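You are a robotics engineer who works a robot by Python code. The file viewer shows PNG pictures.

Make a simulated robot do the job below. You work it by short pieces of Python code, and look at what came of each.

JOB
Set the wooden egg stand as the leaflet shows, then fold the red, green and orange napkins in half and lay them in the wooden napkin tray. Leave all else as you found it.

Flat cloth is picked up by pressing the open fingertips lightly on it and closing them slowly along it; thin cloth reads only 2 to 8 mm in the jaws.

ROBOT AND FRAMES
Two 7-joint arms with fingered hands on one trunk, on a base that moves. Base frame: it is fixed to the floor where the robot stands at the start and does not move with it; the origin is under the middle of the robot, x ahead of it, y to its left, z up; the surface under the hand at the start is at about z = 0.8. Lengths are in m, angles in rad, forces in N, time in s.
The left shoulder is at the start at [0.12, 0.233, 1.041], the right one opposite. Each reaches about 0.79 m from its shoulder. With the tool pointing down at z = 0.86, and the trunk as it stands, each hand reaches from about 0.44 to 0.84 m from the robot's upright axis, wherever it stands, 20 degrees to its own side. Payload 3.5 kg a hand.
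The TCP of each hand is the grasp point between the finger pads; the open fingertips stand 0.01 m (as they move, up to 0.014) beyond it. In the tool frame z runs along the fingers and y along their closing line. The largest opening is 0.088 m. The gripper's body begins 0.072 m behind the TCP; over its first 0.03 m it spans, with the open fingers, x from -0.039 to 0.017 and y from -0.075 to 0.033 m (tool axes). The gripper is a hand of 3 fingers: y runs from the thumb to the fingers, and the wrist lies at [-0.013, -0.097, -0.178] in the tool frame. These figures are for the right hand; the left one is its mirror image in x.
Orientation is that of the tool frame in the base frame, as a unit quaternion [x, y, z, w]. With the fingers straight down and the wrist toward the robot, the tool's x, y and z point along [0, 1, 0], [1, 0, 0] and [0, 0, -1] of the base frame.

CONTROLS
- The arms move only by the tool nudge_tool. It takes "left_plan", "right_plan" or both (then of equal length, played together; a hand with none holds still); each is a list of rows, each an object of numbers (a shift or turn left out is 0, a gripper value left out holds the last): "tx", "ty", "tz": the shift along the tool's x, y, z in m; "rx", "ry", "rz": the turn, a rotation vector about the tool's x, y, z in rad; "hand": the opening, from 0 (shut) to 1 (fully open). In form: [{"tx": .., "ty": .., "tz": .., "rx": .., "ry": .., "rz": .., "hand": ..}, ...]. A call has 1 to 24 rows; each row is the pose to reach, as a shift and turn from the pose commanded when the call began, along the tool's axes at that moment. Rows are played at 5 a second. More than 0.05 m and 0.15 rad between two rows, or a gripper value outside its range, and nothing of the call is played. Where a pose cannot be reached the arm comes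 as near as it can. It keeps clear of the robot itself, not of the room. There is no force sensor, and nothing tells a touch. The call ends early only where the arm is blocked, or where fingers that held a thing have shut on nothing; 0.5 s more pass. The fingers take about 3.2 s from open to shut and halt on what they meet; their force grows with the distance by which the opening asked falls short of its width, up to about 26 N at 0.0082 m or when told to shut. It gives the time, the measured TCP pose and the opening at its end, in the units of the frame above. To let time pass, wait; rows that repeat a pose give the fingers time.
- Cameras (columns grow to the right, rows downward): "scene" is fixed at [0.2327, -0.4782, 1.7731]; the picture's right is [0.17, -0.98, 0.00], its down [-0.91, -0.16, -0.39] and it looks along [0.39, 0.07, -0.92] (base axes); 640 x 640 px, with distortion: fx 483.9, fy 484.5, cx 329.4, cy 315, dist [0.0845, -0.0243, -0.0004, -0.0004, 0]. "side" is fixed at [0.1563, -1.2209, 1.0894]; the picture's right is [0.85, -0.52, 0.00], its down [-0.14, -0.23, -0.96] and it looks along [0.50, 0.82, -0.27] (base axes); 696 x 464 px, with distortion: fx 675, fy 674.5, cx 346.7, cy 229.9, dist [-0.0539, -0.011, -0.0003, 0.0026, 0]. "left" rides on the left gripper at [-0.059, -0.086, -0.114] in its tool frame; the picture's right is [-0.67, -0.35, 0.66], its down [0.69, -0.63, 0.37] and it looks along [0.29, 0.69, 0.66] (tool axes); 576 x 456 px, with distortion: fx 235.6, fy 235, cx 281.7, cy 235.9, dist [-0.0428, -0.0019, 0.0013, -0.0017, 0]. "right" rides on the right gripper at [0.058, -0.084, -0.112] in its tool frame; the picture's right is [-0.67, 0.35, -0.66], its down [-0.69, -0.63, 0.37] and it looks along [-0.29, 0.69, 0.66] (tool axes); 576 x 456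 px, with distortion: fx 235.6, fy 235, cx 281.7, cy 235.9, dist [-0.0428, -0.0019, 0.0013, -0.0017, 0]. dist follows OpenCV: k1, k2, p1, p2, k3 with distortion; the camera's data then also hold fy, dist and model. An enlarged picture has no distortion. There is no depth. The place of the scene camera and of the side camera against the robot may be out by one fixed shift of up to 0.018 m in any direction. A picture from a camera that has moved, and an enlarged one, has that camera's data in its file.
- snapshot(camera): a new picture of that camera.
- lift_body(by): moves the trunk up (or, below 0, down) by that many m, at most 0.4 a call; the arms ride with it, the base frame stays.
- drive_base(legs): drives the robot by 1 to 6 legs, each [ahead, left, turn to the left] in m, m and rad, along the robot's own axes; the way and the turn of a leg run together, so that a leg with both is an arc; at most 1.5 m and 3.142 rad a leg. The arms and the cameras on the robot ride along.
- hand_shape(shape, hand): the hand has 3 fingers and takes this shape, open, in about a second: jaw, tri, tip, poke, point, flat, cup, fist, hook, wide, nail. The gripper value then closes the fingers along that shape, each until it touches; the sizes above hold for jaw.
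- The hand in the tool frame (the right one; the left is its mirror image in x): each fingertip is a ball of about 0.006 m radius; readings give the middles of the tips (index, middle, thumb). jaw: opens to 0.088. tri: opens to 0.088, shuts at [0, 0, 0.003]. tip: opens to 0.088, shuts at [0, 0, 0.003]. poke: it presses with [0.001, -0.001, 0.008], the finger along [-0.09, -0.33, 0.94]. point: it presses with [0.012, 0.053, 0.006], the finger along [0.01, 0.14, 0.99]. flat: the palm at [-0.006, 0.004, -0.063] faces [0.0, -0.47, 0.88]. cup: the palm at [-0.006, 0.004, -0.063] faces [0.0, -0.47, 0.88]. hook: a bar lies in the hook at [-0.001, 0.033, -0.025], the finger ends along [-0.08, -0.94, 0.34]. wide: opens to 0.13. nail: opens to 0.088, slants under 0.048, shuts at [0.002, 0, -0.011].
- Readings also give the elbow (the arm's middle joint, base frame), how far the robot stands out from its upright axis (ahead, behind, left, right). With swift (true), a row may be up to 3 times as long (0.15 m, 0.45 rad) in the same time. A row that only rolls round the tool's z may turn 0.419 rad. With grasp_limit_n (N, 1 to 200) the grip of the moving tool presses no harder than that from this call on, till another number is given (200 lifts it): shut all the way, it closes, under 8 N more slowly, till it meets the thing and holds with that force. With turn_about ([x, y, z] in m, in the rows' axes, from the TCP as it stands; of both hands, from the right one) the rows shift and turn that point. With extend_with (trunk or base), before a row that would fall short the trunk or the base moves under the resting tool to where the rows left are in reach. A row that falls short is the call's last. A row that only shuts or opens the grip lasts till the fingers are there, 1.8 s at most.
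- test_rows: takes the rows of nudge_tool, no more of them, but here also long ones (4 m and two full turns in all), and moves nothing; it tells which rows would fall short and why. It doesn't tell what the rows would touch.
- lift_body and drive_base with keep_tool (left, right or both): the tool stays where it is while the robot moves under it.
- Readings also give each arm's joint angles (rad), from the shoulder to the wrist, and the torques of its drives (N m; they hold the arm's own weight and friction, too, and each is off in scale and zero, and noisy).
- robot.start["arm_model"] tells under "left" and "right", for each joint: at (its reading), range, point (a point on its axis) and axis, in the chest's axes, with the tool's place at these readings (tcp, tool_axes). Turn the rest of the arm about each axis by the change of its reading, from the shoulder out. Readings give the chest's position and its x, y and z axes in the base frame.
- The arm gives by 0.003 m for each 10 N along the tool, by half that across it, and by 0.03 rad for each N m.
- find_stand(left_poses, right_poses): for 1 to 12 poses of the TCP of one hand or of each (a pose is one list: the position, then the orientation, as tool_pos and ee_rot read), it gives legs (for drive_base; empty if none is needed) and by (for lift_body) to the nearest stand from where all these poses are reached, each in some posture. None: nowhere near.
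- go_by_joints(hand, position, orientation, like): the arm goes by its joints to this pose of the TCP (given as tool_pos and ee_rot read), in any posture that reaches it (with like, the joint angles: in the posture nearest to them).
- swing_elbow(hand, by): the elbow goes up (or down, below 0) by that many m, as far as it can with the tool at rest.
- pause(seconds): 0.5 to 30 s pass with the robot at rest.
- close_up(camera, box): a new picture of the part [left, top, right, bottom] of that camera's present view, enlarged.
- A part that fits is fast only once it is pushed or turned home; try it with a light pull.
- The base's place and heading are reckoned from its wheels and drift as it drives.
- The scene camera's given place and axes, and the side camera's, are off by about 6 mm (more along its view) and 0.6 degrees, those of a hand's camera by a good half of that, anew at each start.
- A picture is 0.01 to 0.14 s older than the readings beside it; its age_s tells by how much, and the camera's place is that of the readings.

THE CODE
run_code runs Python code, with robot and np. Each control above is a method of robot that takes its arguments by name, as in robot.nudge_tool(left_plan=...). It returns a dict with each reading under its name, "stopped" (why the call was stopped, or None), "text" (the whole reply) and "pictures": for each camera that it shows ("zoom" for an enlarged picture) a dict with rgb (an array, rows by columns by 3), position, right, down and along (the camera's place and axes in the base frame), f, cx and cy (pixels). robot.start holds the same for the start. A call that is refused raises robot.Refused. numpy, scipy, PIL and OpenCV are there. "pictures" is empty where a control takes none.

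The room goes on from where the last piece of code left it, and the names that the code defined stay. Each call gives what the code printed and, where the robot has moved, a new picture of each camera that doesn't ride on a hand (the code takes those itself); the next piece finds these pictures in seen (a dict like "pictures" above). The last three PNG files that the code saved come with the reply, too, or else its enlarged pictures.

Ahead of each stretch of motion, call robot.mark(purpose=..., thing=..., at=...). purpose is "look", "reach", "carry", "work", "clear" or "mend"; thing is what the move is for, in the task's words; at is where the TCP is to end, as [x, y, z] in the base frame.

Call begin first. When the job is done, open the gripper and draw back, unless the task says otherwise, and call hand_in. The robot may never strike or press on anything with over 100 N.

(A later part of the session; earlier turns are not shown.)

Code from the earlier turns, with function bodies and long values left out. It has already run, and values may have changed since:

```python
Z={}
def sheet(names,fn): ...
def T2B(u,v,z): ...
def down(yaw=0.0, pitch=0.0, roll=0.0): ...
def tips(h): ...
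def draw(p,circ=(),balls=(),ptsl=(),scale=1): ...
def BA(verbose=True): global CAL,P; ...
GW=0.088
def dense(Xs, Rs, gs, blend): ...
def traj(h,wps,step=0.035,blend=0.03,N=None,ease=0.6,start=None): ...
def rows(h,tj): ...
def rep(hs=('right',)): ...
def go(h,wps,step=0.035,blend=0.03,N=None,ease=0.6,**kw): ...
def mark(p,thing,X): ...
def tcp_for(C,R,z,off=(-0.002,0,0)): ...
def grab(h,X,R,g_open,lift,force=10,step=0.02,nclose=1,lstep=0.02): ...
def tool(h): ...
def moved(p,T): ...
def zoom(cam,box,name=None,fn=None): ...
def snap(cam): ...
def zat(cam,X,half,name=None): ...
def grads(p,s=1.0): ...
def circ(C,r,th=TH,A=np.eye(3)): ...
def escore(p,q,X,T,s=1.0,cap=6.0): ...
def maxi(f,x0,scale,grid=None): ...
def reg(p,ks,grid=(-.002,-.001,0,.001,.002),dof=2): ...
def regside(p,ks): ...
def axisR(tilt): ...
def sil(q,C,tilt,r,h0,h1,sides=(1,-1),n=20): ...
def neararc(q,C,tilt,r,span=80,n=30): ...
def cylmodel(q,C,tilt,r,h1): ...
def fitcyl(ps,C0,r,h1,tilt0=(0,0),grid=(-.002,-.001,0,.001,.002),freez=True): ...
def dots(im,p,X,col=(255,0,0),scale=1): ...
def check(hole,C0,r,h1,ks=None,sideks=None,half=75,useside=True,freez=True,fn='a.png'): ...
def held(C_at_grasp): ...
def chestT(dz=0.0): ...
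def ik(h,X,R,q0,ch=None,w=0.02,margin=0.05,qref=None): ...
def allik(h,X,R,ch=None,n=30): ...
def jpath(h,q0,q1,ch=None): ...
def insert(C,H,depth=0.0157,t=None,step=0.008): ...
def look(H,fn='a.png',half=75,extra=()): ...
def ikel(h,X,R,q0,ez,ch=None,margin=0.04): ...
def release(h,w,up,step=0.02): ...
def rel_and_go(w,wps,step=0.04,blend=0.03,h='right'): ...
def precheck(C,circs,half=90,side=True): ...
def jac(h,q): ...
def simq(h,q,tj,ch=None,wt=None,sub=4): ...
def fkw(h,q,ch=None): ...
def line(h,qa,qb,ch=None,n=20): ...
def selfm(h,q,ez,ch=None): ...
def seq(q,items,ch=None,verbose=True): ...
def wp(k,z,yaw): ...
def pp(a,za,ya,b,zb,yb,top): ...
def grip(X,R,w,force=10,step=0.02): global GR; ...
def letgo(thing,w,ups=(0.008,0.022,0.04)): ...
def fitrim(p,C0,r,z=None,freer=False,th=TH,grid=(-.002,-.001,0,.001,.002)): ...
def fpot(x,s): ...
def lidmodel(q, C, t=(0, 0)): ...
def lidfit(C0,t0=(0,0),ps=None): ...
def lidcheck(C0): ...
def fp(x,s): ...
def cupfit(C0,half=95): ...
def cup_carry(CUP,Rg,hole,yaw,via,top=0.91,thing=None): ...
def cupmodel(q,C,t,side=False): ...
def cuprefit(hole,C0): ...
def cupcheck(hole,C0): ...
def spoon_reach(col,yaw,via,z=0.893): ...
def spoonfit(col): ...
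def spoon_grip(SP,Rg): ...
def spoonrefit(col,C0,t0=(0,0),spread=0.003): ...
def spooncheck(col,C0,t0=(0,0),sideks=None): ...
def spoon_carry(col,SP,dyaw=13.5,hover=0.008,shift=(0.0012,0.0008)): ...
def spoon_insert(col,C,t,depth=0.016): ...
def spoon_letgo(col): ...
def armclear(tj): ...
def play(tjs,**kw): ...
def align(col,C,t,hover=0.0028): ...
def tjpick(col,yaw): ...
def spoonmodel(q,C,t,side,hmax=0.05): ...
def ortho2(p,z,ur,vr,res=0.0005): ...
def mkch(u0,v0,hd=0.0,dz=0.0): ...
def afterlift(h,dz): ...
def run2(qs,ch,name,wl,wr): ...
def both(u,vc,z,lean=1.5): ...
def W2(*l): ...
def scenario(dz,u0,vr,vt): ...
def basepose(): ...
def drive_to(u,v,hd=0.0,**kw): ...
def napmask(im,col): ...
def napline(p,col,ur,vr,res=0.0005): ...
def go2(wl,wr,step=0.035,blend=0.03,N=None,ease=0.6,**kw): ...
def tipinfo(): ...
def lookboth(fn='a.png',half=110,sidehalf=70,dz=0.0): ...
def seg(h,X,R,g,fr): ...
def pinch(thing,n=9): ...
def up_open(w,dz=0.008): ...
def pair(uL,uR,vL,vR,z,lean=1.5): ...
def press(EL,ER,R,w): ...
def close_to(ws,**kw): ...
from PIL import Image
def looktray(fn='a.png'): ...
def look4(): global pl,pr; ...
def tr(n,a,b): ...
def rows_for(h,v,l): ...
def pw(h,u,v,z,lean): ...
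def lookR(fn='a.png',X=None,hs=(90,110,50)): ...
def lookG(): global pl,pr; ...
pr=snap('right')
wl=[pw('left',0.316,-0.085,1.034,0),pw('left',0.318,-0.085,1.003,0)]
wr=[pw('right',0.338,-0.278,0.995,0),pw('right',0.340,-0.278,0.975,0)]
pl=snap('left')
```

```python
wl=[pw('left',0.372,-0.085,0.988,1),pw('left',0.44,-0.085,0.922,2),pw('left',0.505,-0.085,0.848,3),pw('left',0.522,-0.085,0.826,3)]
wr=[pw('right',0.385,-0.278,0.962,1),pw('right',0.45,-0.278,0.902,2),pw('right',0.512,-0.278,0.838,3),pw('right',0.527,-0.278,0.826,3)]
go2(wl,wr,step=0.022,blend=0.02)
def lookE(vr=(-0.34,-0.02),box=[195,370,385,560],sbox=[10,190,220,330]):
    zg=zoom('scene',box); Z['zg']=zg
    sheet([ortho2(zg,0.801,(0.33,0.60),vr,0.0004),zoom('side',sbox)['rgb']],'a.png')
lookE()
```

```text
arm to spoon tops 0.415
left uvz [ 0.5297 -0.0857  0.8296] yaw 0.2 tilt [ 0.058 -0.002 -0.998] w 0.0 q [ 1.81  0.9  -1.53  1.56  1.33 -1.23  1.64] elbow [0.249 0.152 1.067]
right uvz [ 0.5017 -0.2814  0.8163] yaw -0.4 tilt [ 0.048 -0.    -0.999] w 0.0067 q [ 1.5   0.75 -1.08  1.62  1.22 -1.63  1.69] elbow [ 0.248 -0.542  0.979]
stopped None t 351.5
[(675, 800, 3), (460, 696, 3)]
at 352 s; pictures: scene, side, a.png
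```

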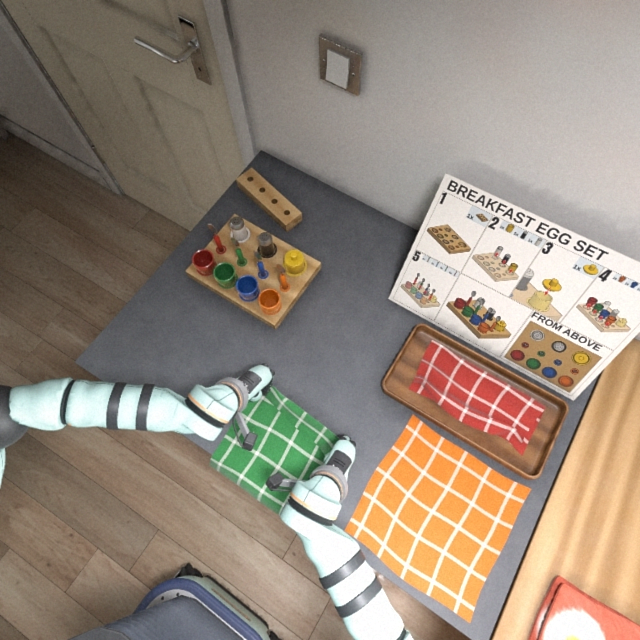

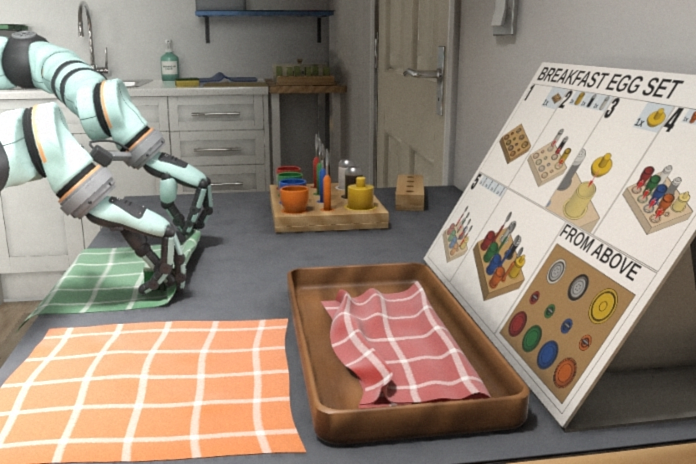

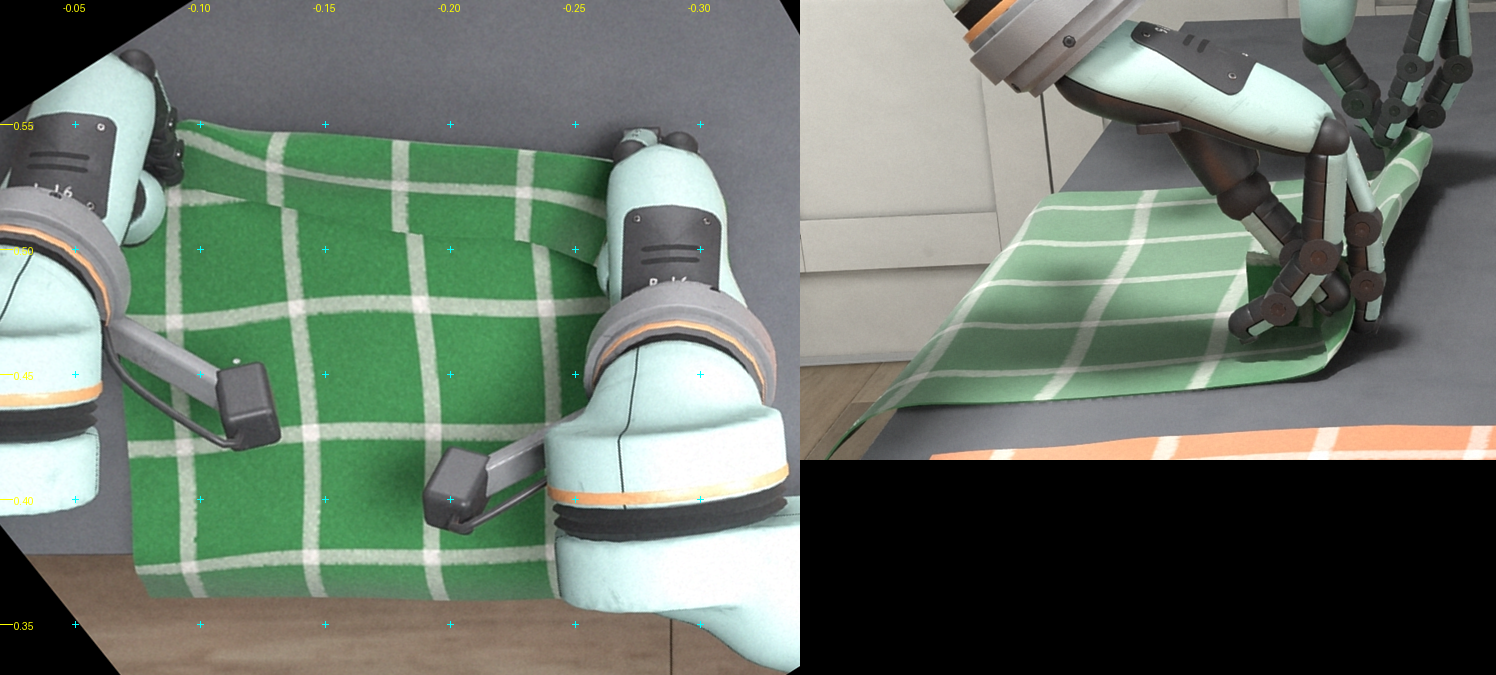

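```python
wl=[pw('left',0.538,-0.085,0.825,3)]; wr=[pw('right',0.539,-0.278,0.826,3)]
go2(wl,wr,step=0.006)
lookE()
```

```text
arm to spoon tops 0.406
left uvz [ 0.5452 -0.0856  0.8282] yaw 0.1 tilt [ 0.054 -0.005 -0.999] w 0.0 q [ 1.81  0.86 -1.54  1.47  1.34 -1.19  1.58] elbow [0.253 0.143 1.067]
right uvz [ 0.5125 -0.2807  0.8167] yaw 0.1 tilt [ 0.054  0.005 -0.999] w 0.0067 q [ 1.5   0.74 -1.08  1.57  1.2  -1.58  1.64] elbow [ 0.248 -0.538  0.98 ]
stopped None t 353.2
[(675, 800, 3), (460, 696, 3)]
at 353 s; pictures: scene, side, a.png
```

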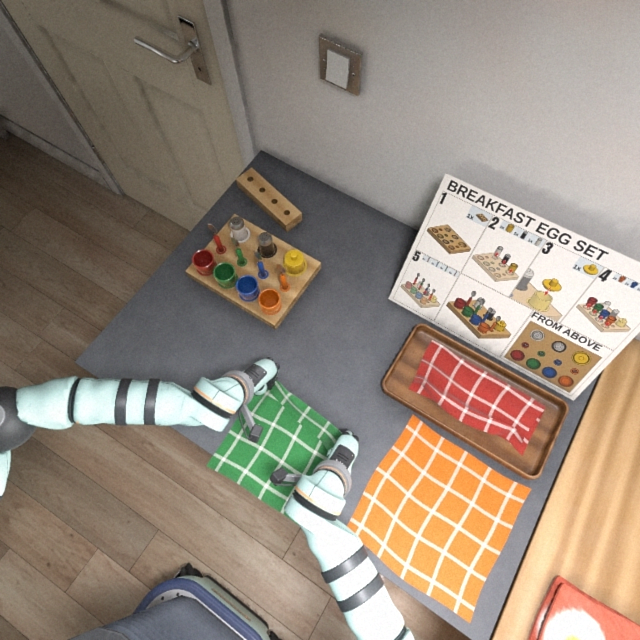

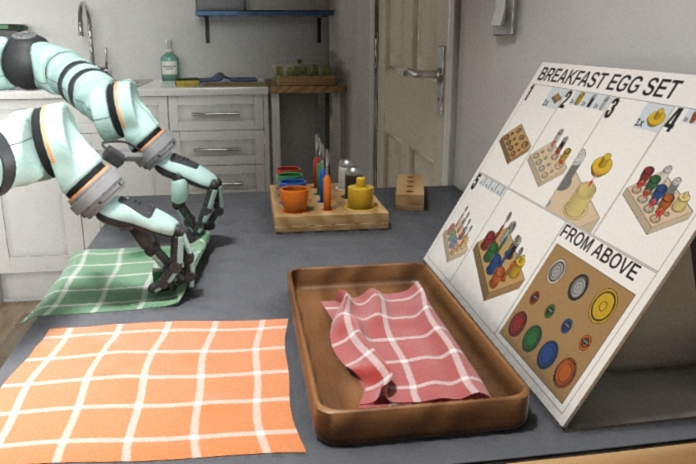

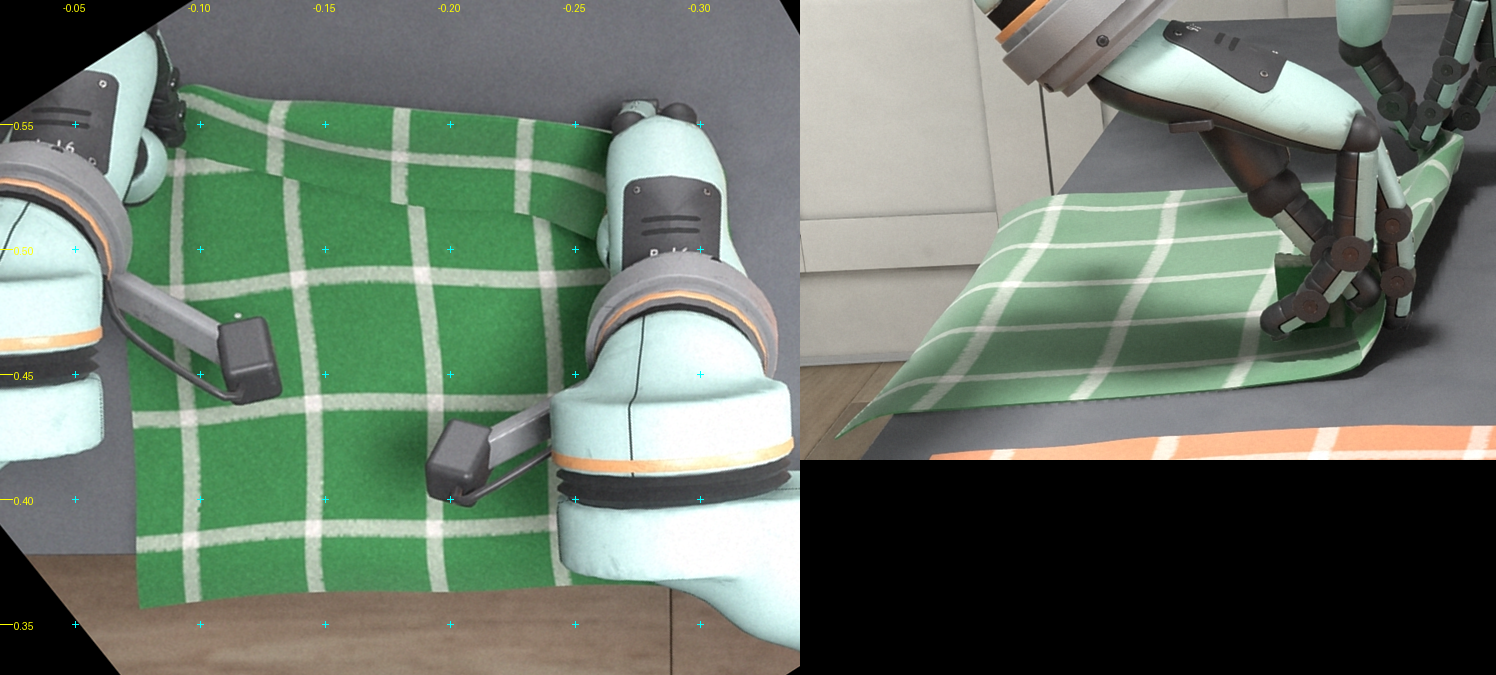

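```python
w=0.034; g=w/GW
mark('clear','green napkin',T2B(0.345,-0.293,0.815))
play({h:[tool(h)+(g,)]*2 for h in('left','right')})
XL,_=tool('left'); XR,_=tool('right')
def Rl(d): return down(0,np.radians(d))
wl=[(XL+[0,0,0.045],Rl(5),w),(T2B(0.44,-0.092,0.875),Rl(22),w),(T2B(0.36,-0.095,0.845),Rl(38),w),(T2B(0.345,-0.095,0.815),Rl(40),w)]
wr=[(XR+[0,0,0.05],Rl(5),w),(T2B(0.43,-0.290,0.875),Rl(22),w),(T2B(0.36,-0.293,0.845),Rl(38),w),(T2B(0.345,-0.293,0.815),Rl(40),w)]
mark('reach','green napkin',wr[-1][0])
go2(wl,wr,step=0.028,blend=0.025,minel=0.885); tipinfo()
pl=snap('left'); pr=snap('right')
sheet([np.array(Image.fromarray(pl['rgb']).resize((864,684))),np.array(Image.fromarray(pr['rgb']).resize((864,684)))],'b.png')
lookE()
```

```text
arm to spoon tops 0.407
left uvz [ 0.5452 -0.0856  0.8281] yaw 0.1 tilt [ 0.054 -0.005 -0.999] w 0.0346 q [ 1.81  0.86 -1.54  1.47  1.34 -1.19  1.58] elbow [0.253 0.143 1.067]
right uvz [ 0.5125 -0.2807  0.8167] yaw 0.1 tilt [ 0.054  0.005 -0.999] w 0.0338 q [ 1.5   0.74 -1.08  1.57  1.2  -1.58  1.64] elbow [ 0.249 -0.537  0.98 ]
stopped None t 354.9
arm to spoon tops 0.409
left uvz [ 0.3444 -0.0939  0.8158] yaw -0.3 tilt [ 0.639  0.002 -0.769] w 0.0346 q [ 1.36  0.91 -1.56  2.44  0.58 -2.32  2.64] elbow [0.215 0.194 0.951]
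right uvz [ 0.3444 -0.2934  0.8153] yaw 0.4 tilt [ 0.645  0.002 -0.764] w 0.0319 q [ 1.17  0.83 -1.36  2.4   0.44 -2.25  2.4 ] elbow [ 0.192 -0.591  0.901]
stopped None t 358.7
left [[0.3642, -0.0992, 0.8287], [0.3639, -0.0843, 0.8277], [0.3279, -0.0937, 0.7984]] 0.0346
right [[0.3649, -0.2879, 0.8282], [0.3639, -0.3019, 0.8282], [0.3275, -0.2929, 0.7975]] 0.0319
[(684, 864, 3), (684, 864, 3)]
[(675, 800, 3), (460, 696, 3)]
at 359 s; pictures: scene, side, b.png, a.png
```

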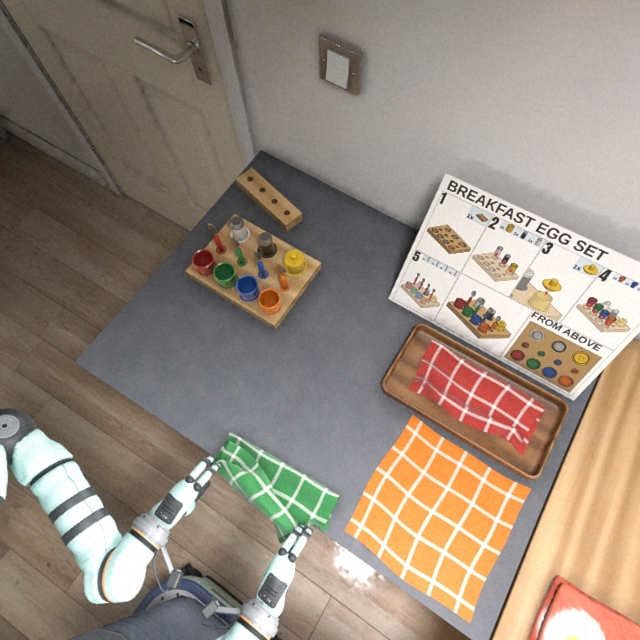

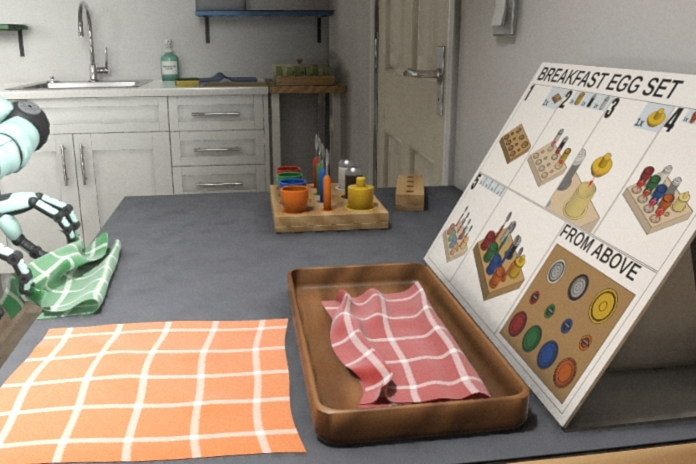

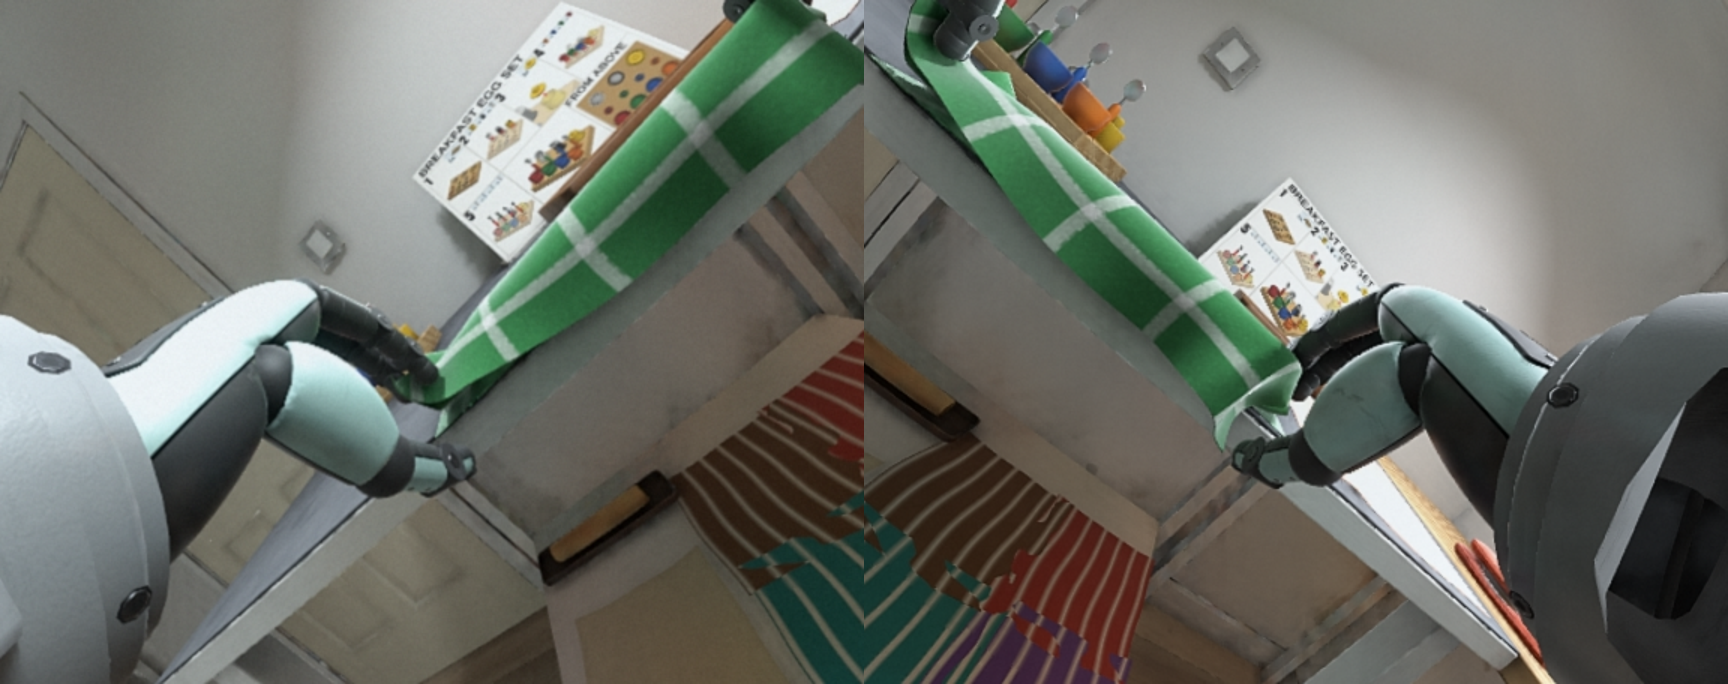

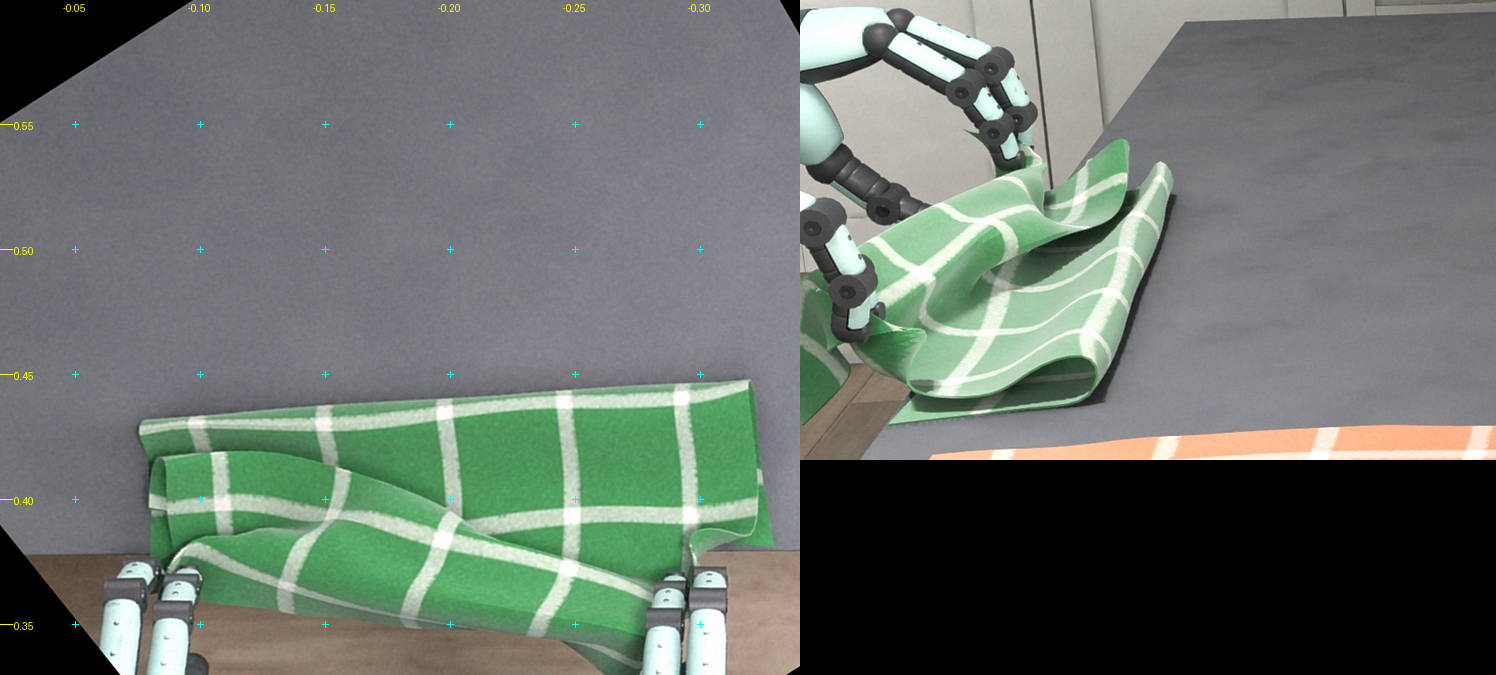

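```python
TL=tips('left'); TR=tips('right')
a=zat('left',TL[0],55); b=zat('right',TL[0],55); c=zat('side',TL[0],30); d=zat('scene',TL[0],25)
sheet([a['rgb'],b['rgb'],c['rgb']],'a.png')
a=zat('right',TR[0],70); b=zat('left',TR[0],70); c=zat('side',TR[0],40); e=zat('scene',TR[0],30)
sheet([a['rgb'],b['rgb'],c['rgb']],'b.png'); sheet([d['rgb'],e['rgb']],'c.png')
```

```text
[(454, 576, 3), (454, 576, 3), (460, 696, 3)]
[(454, 576, 3), (454, 576, 3), (460, 696, 3)]
[(640, 640, 3), (640, 640, 3)]
at 359 s; pictures: a.png, b.png, c.png
```

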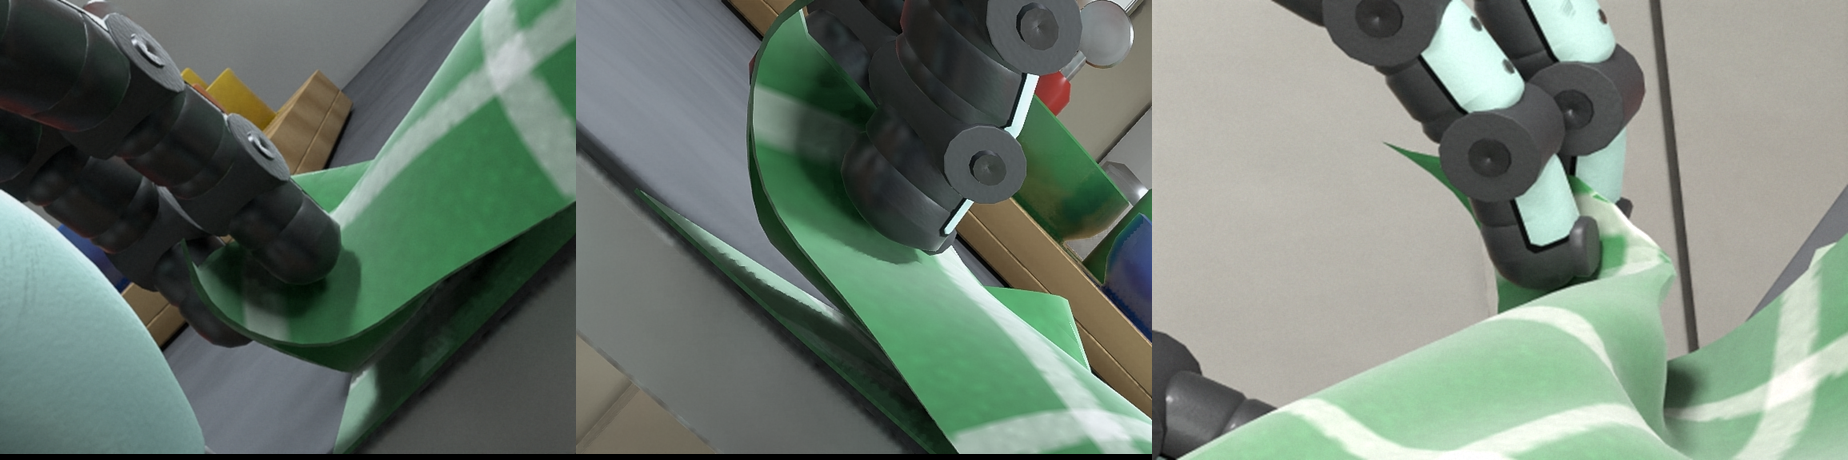

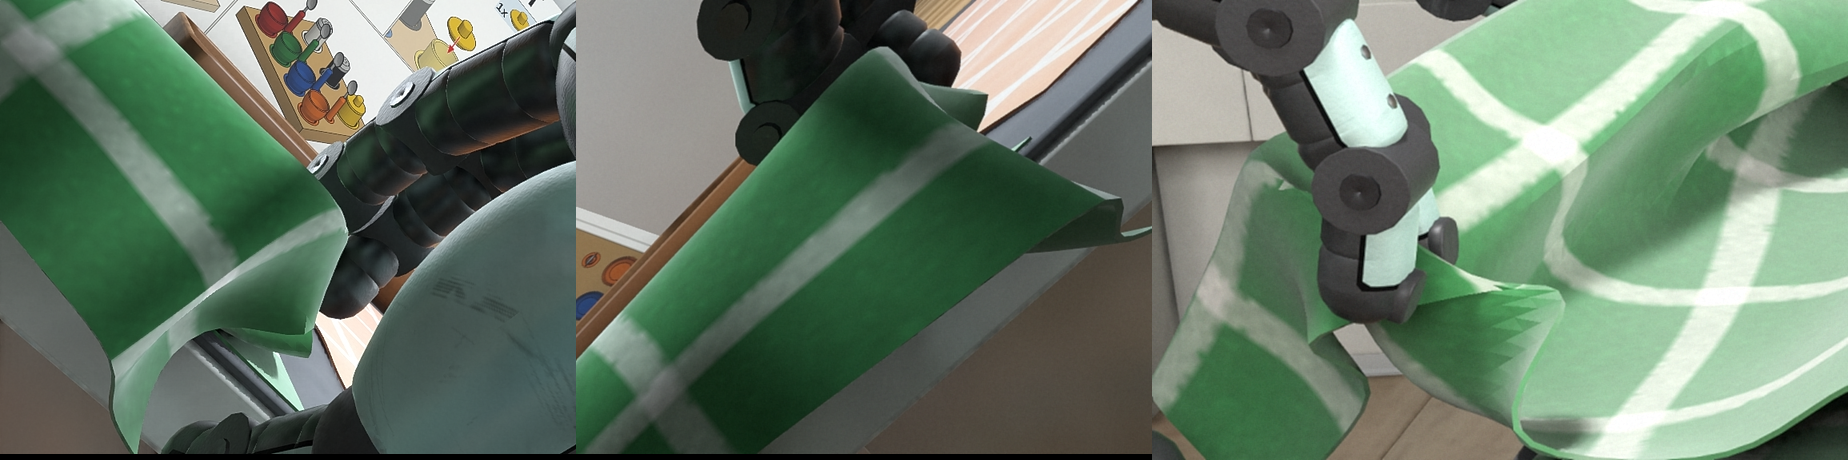

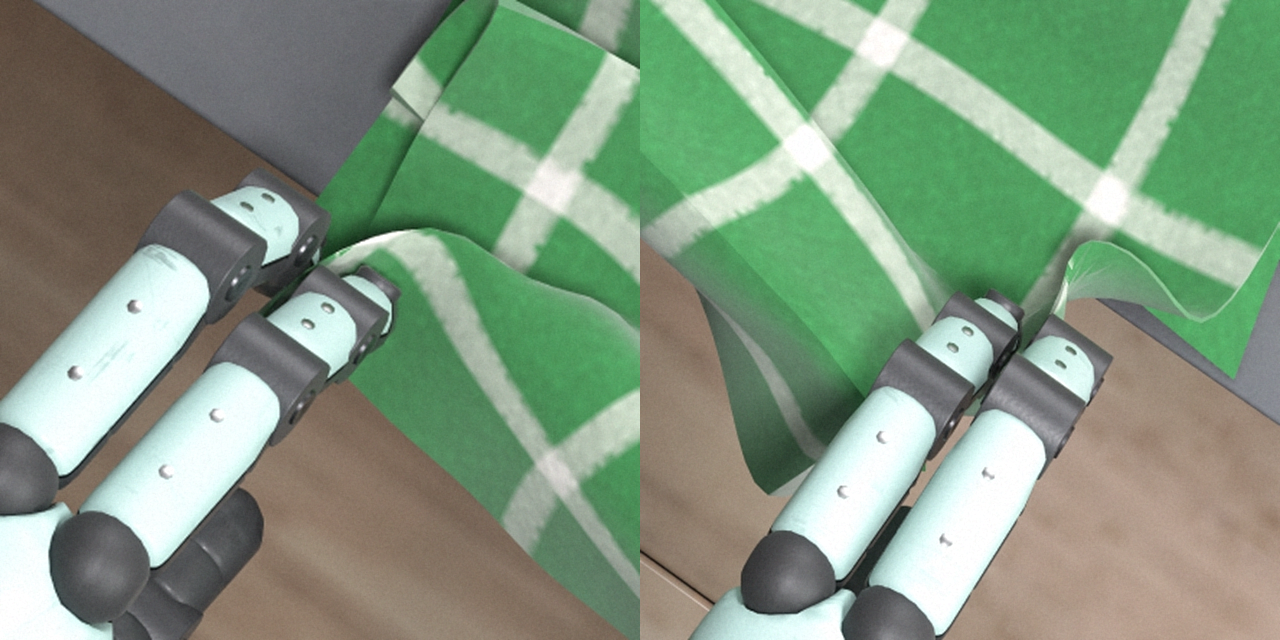

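```python
w=0.034
def fw_(u,v,z,lean,w):   # pose with the finger tips' middle at (u,v,z)
    R=Rl(lean); return (T2B(u,v,z)-R@np.array([0,w/2+0.006,0.003]),R,w)
wl=[fw_(0.385,-0.093,0.868,36,w),fw_(0.46,-0.092,0.892,27,w),fw_(0.54,-0.090,0.860,18,w),fw_(0.575,-0.089,0.835,15,w)]
wr=[fw_(0.390,-0.293,0.868,36,w),fw_(0.46,-0.292,0.885,27,w),fw_(0.53,-0.291,0.858,18,w),fw_(0.565,-0.290,0.835,15,w)]
mark('mend','green napkin',wr[-1][0])
go2(wl,wr,step=0.022,blend=0.03,minel=0.885); tipinfo()
lookE()
a=zat('left',tips('left')[0],150); b=zat('right',tips('right')[0],150); sheet([a['rgb'],b['rgb']],'b.png')
```

```text
arm to spoon tops 0.414
left uvz [ 0.5527 -0.0893  0.8319] yaw -0.2 tilt [ 0.26   0.002 -0.966] w 0.0334 q [ 1.63  0.87 -1.34  1.58  0.99 -1.29  1.72] elbow [0.246 0.158 1.022]
right uvz [ 0.5428 -0.2911  0.8315] yaw -0.1 tilt [ 0.262 -0.006 -0.965] w 0.0336 q [ 1.51  0.78 -1.14  1.6   0.95 -1.45  1.69] elbow [ 0.246 -0.546  0.985]
stopped None t 362.8
left [[0.5761, -0.0945, 0.8354], [0.5751, -0.0806, 0.8354], [0.5304, -0.0891, 0.823]] 0.0334
right [[0.5669, -0.2859, 0.8345], [0.5658, -0.2999, 0.835], [0.52, -0.2905, 0.8225]] 0.0336
[(675, 800, 3), (460, 696, 3)]
[(454, 576, 3), (454, 576, 3)]
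at 363 s; pictures: scene, side, a.png, b.png
```

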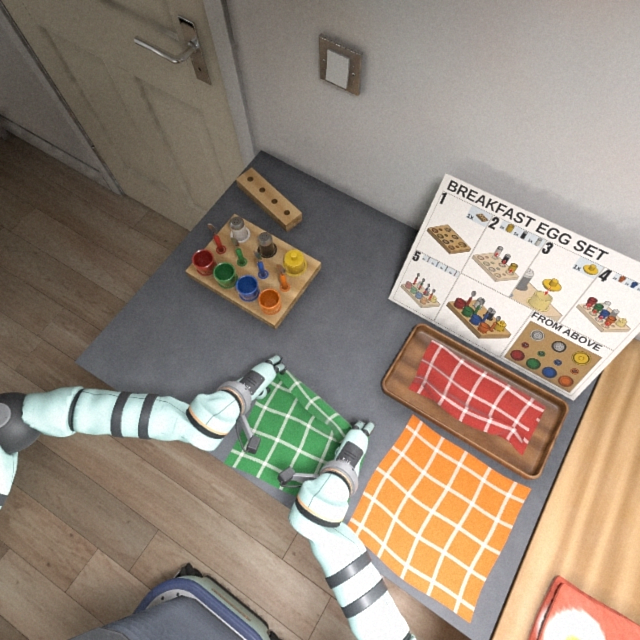

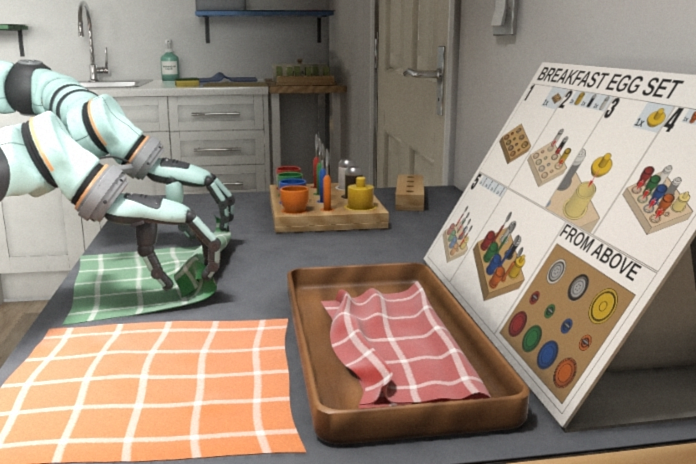

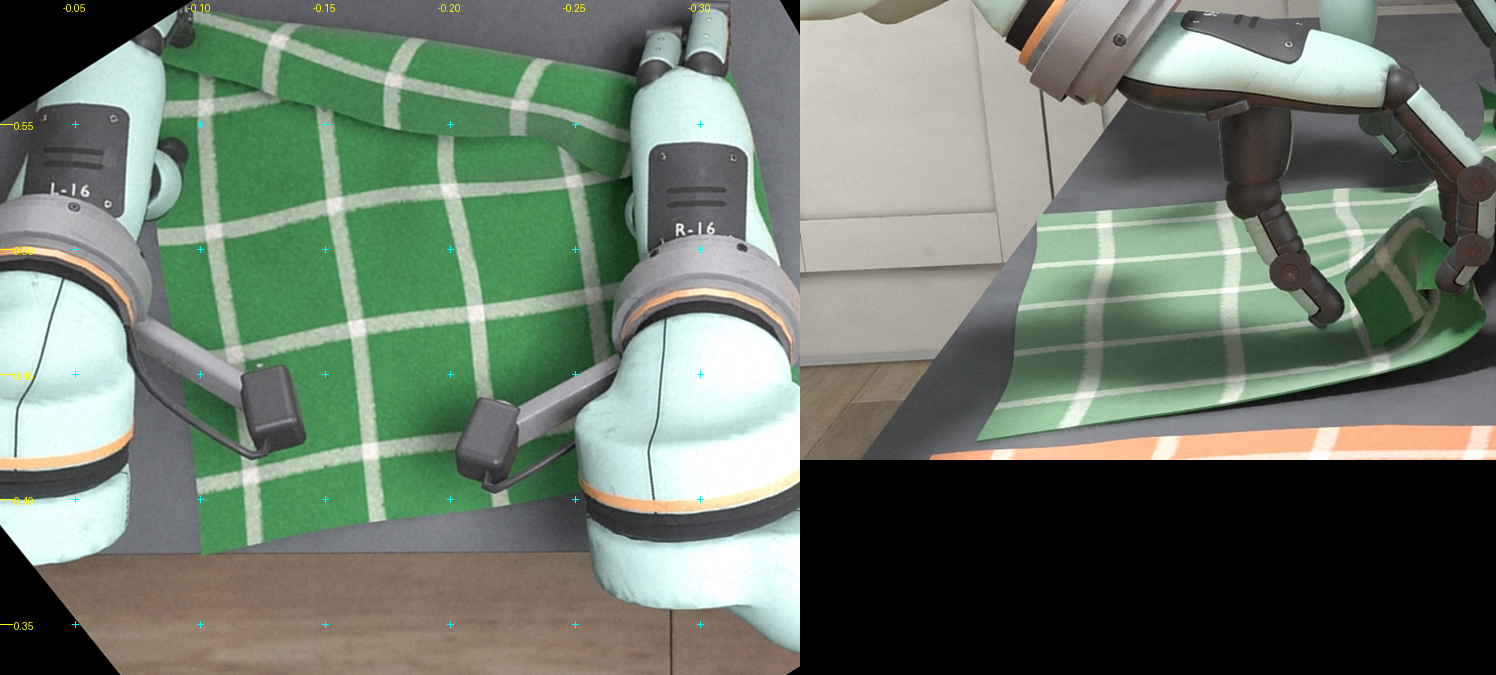

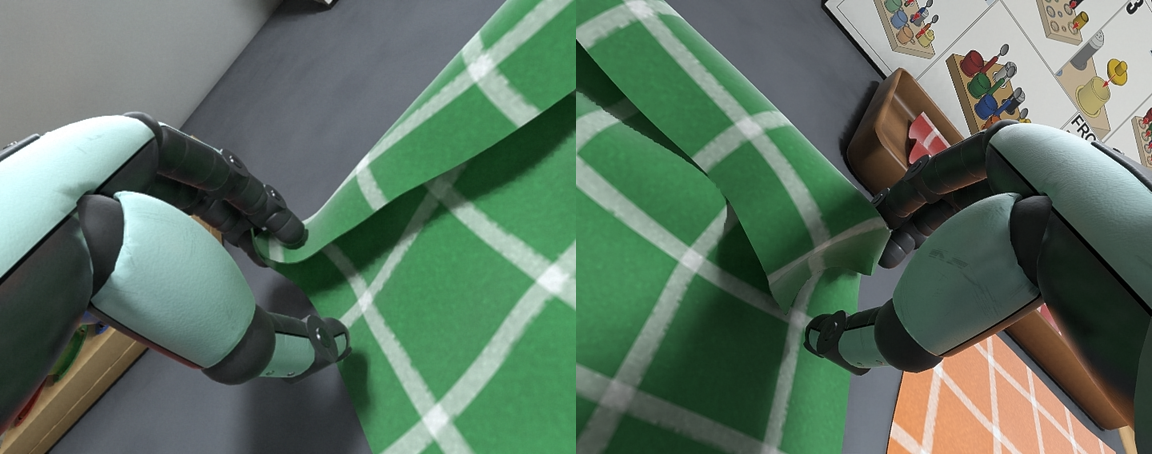

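```python
def tw_(u,v,z,lean,w):   # pose with the thumb tip at (u,v,z)
    R=Rl(lean); return (T2B(u,v,z)-R@np.array([0,-w/2-0.006,0.0025]),R,w/GW)
def pin(u,v):
    l=[tw_(u,v,z,15,0.034) for z in (0.819,0.813,0.809,0.8062)]
    l+=[tw_(u,v,0.8062,15,w)[:2]+(1.0,) for w in np.linspace(0.0394,0.088,10)]
    l+=[tw_(u,v,0.8062,15,0.088)]
    return l
mark('clear','green napkin',T2B(0.57,-0.29,0.82))
play({'left':pin(0.530,-0.092),'right':pin(0.519,-0.2905)}); tipinfo()
lookE()
a=zat('left',tips('left')[0],150); b=zat('right',tips('right')[0],150); sheet([a['rgb'],b['rgb']],'b.png')
```

```text
arm to spoon tops 0.396
left uvz [ 0.5777 -0.0922  0.822 ] yaw -0.0 tilt [ 0.26   0.002 -0.966] w 0.088 q [ 1.64  0.8  -1.35  1.44  0.97 -1.2   1.65] elbow [0.254 0.141 1.018]
right uvz [ 0.5666 -0.2906  0.8213] yaw -0.2 tilt [ 0.257  0.001 -0.966] w 0.0825 q [ 1.52  0.73 -1.16  1.46  0.93 -1.34  1.62] elbow [ 0.25  -0.533  0.984]
stopped None t 366.4
left [[0.6267, -0.0968, 0.833], [0.6271, -0.0825, 0.8325], [0.53, -0.0924, 0.8082]] 0.088
right [[0.6157, -0.2852, 0.8323], [0.616, -0.2995, 0.8308], [0.5209, -0.2897, 0.807]] 0.0825
[(675, 800, 3), (460, 696, 3)]
[(454, 576, 3), (454, 576, 3)]
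at 367 s; pictures: scene, side, a.png, b.png
```

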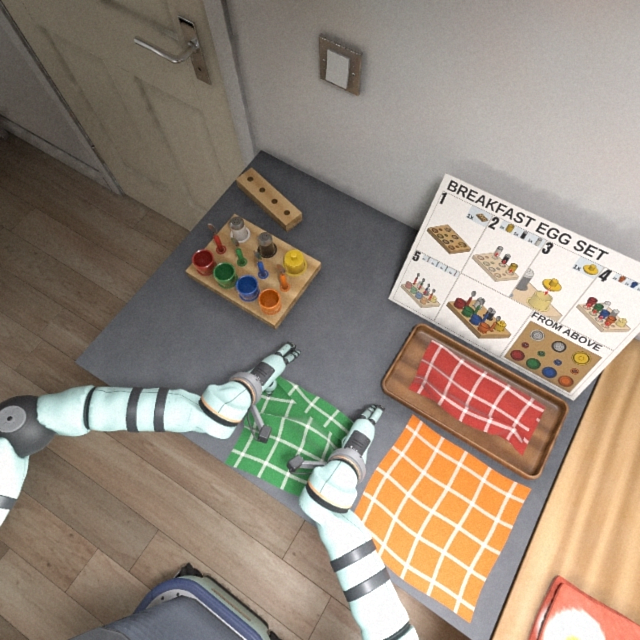

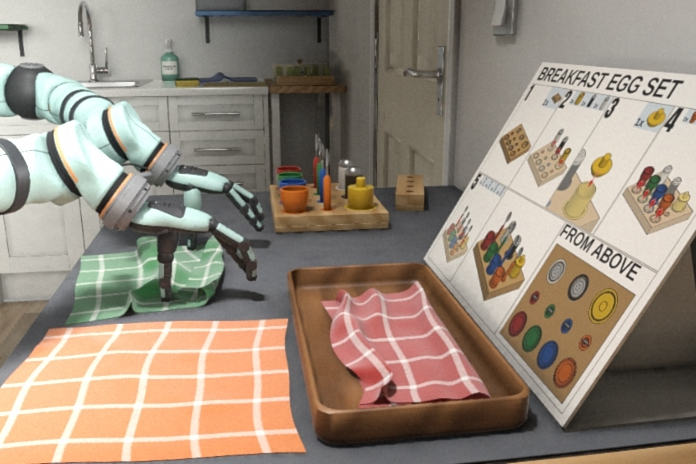

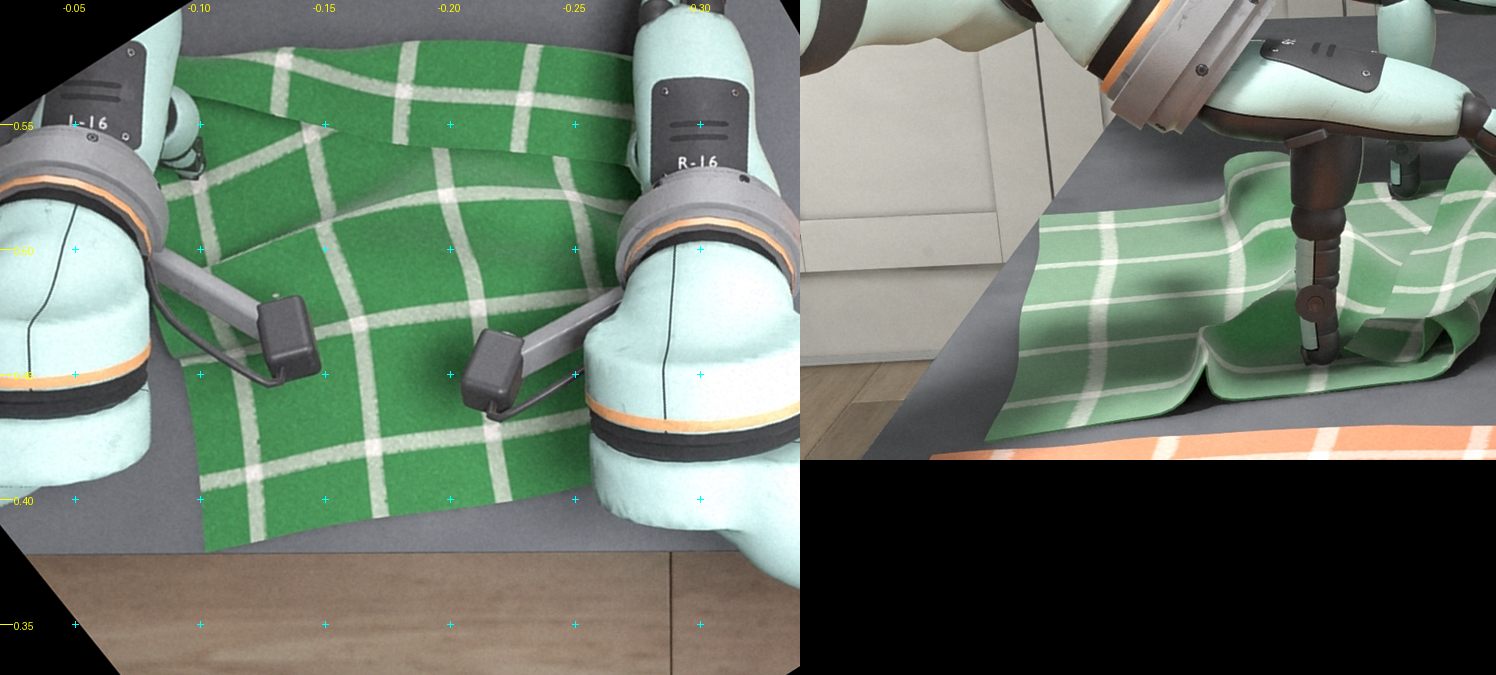

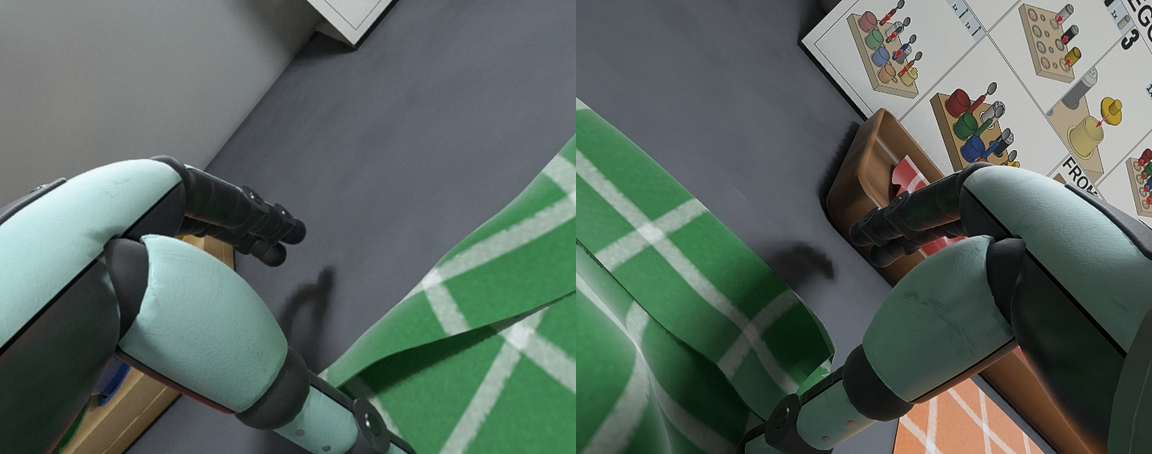

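```python
w=0.042
XL,RL=tool('left'); XR,RR=tool('right')
wl=[(XL+[0,0,0.045],Rl(13),0.08),fw_(0.50,-0.112,0.875,4,0.056),fw_(0.418,-0.122,0.838,-3,w)]
wr=[(XR+[0,0,0.045],Rl(13),0.08),fw_(0.51,-0.308,0.875,4,0.056),fw_(0.441,-0.315,0.838,-3,w)]
mark('reach','green napkin',wr[-1][0])
go2(wl,wr,step=0.022,blend=0.03); tipinfo()
pl=snap('left'); pr=snap('right')
sheet([ortho2(pl,0.802,(0.35,0.52),(-0.27,-0.07),0.0003),ortho2(pr,0.802,(0.35,0.52),(-0.38,-0.18),0.0003)],'a.png')
```

```text
arm to spoon tops 0.396
left uvz [ 0.3916 -0.1221  0.8422] yaw 0.1 tilt [-0.054 -0.005 -0.999] w 0.0426 q [ 1.78  0.96 -1.39  2.04  1.51 -1.67  2.07] elbow [0.24  0.17  1.068]
right uvz [ 0.4146 -0.315   0.8426] yaw -0.2 tilt [-0.055  0.    -0.998] w 0.0424 q [ 1.56  1.   -1.15  1.99  1.49 -1.75  1.9 ] elbow [ 0.225 -0.598  1.024]
stopped None t 370.2
left [[0.4183, -0.1275, 0.8378], [0.4181, -0.1129, 0.838], [0.3647, -0.1221, 0.8416]] 0.0426
right [[0.4409, -0.3098, 0.838], [0.4412, -0.3244, 0.8379], [0.3864, -0.314, 0.8409]] 0.0424
[(567, 667, 3), (567, 667, 3)]
at 370 s; pictures: scene, side, a.png
```

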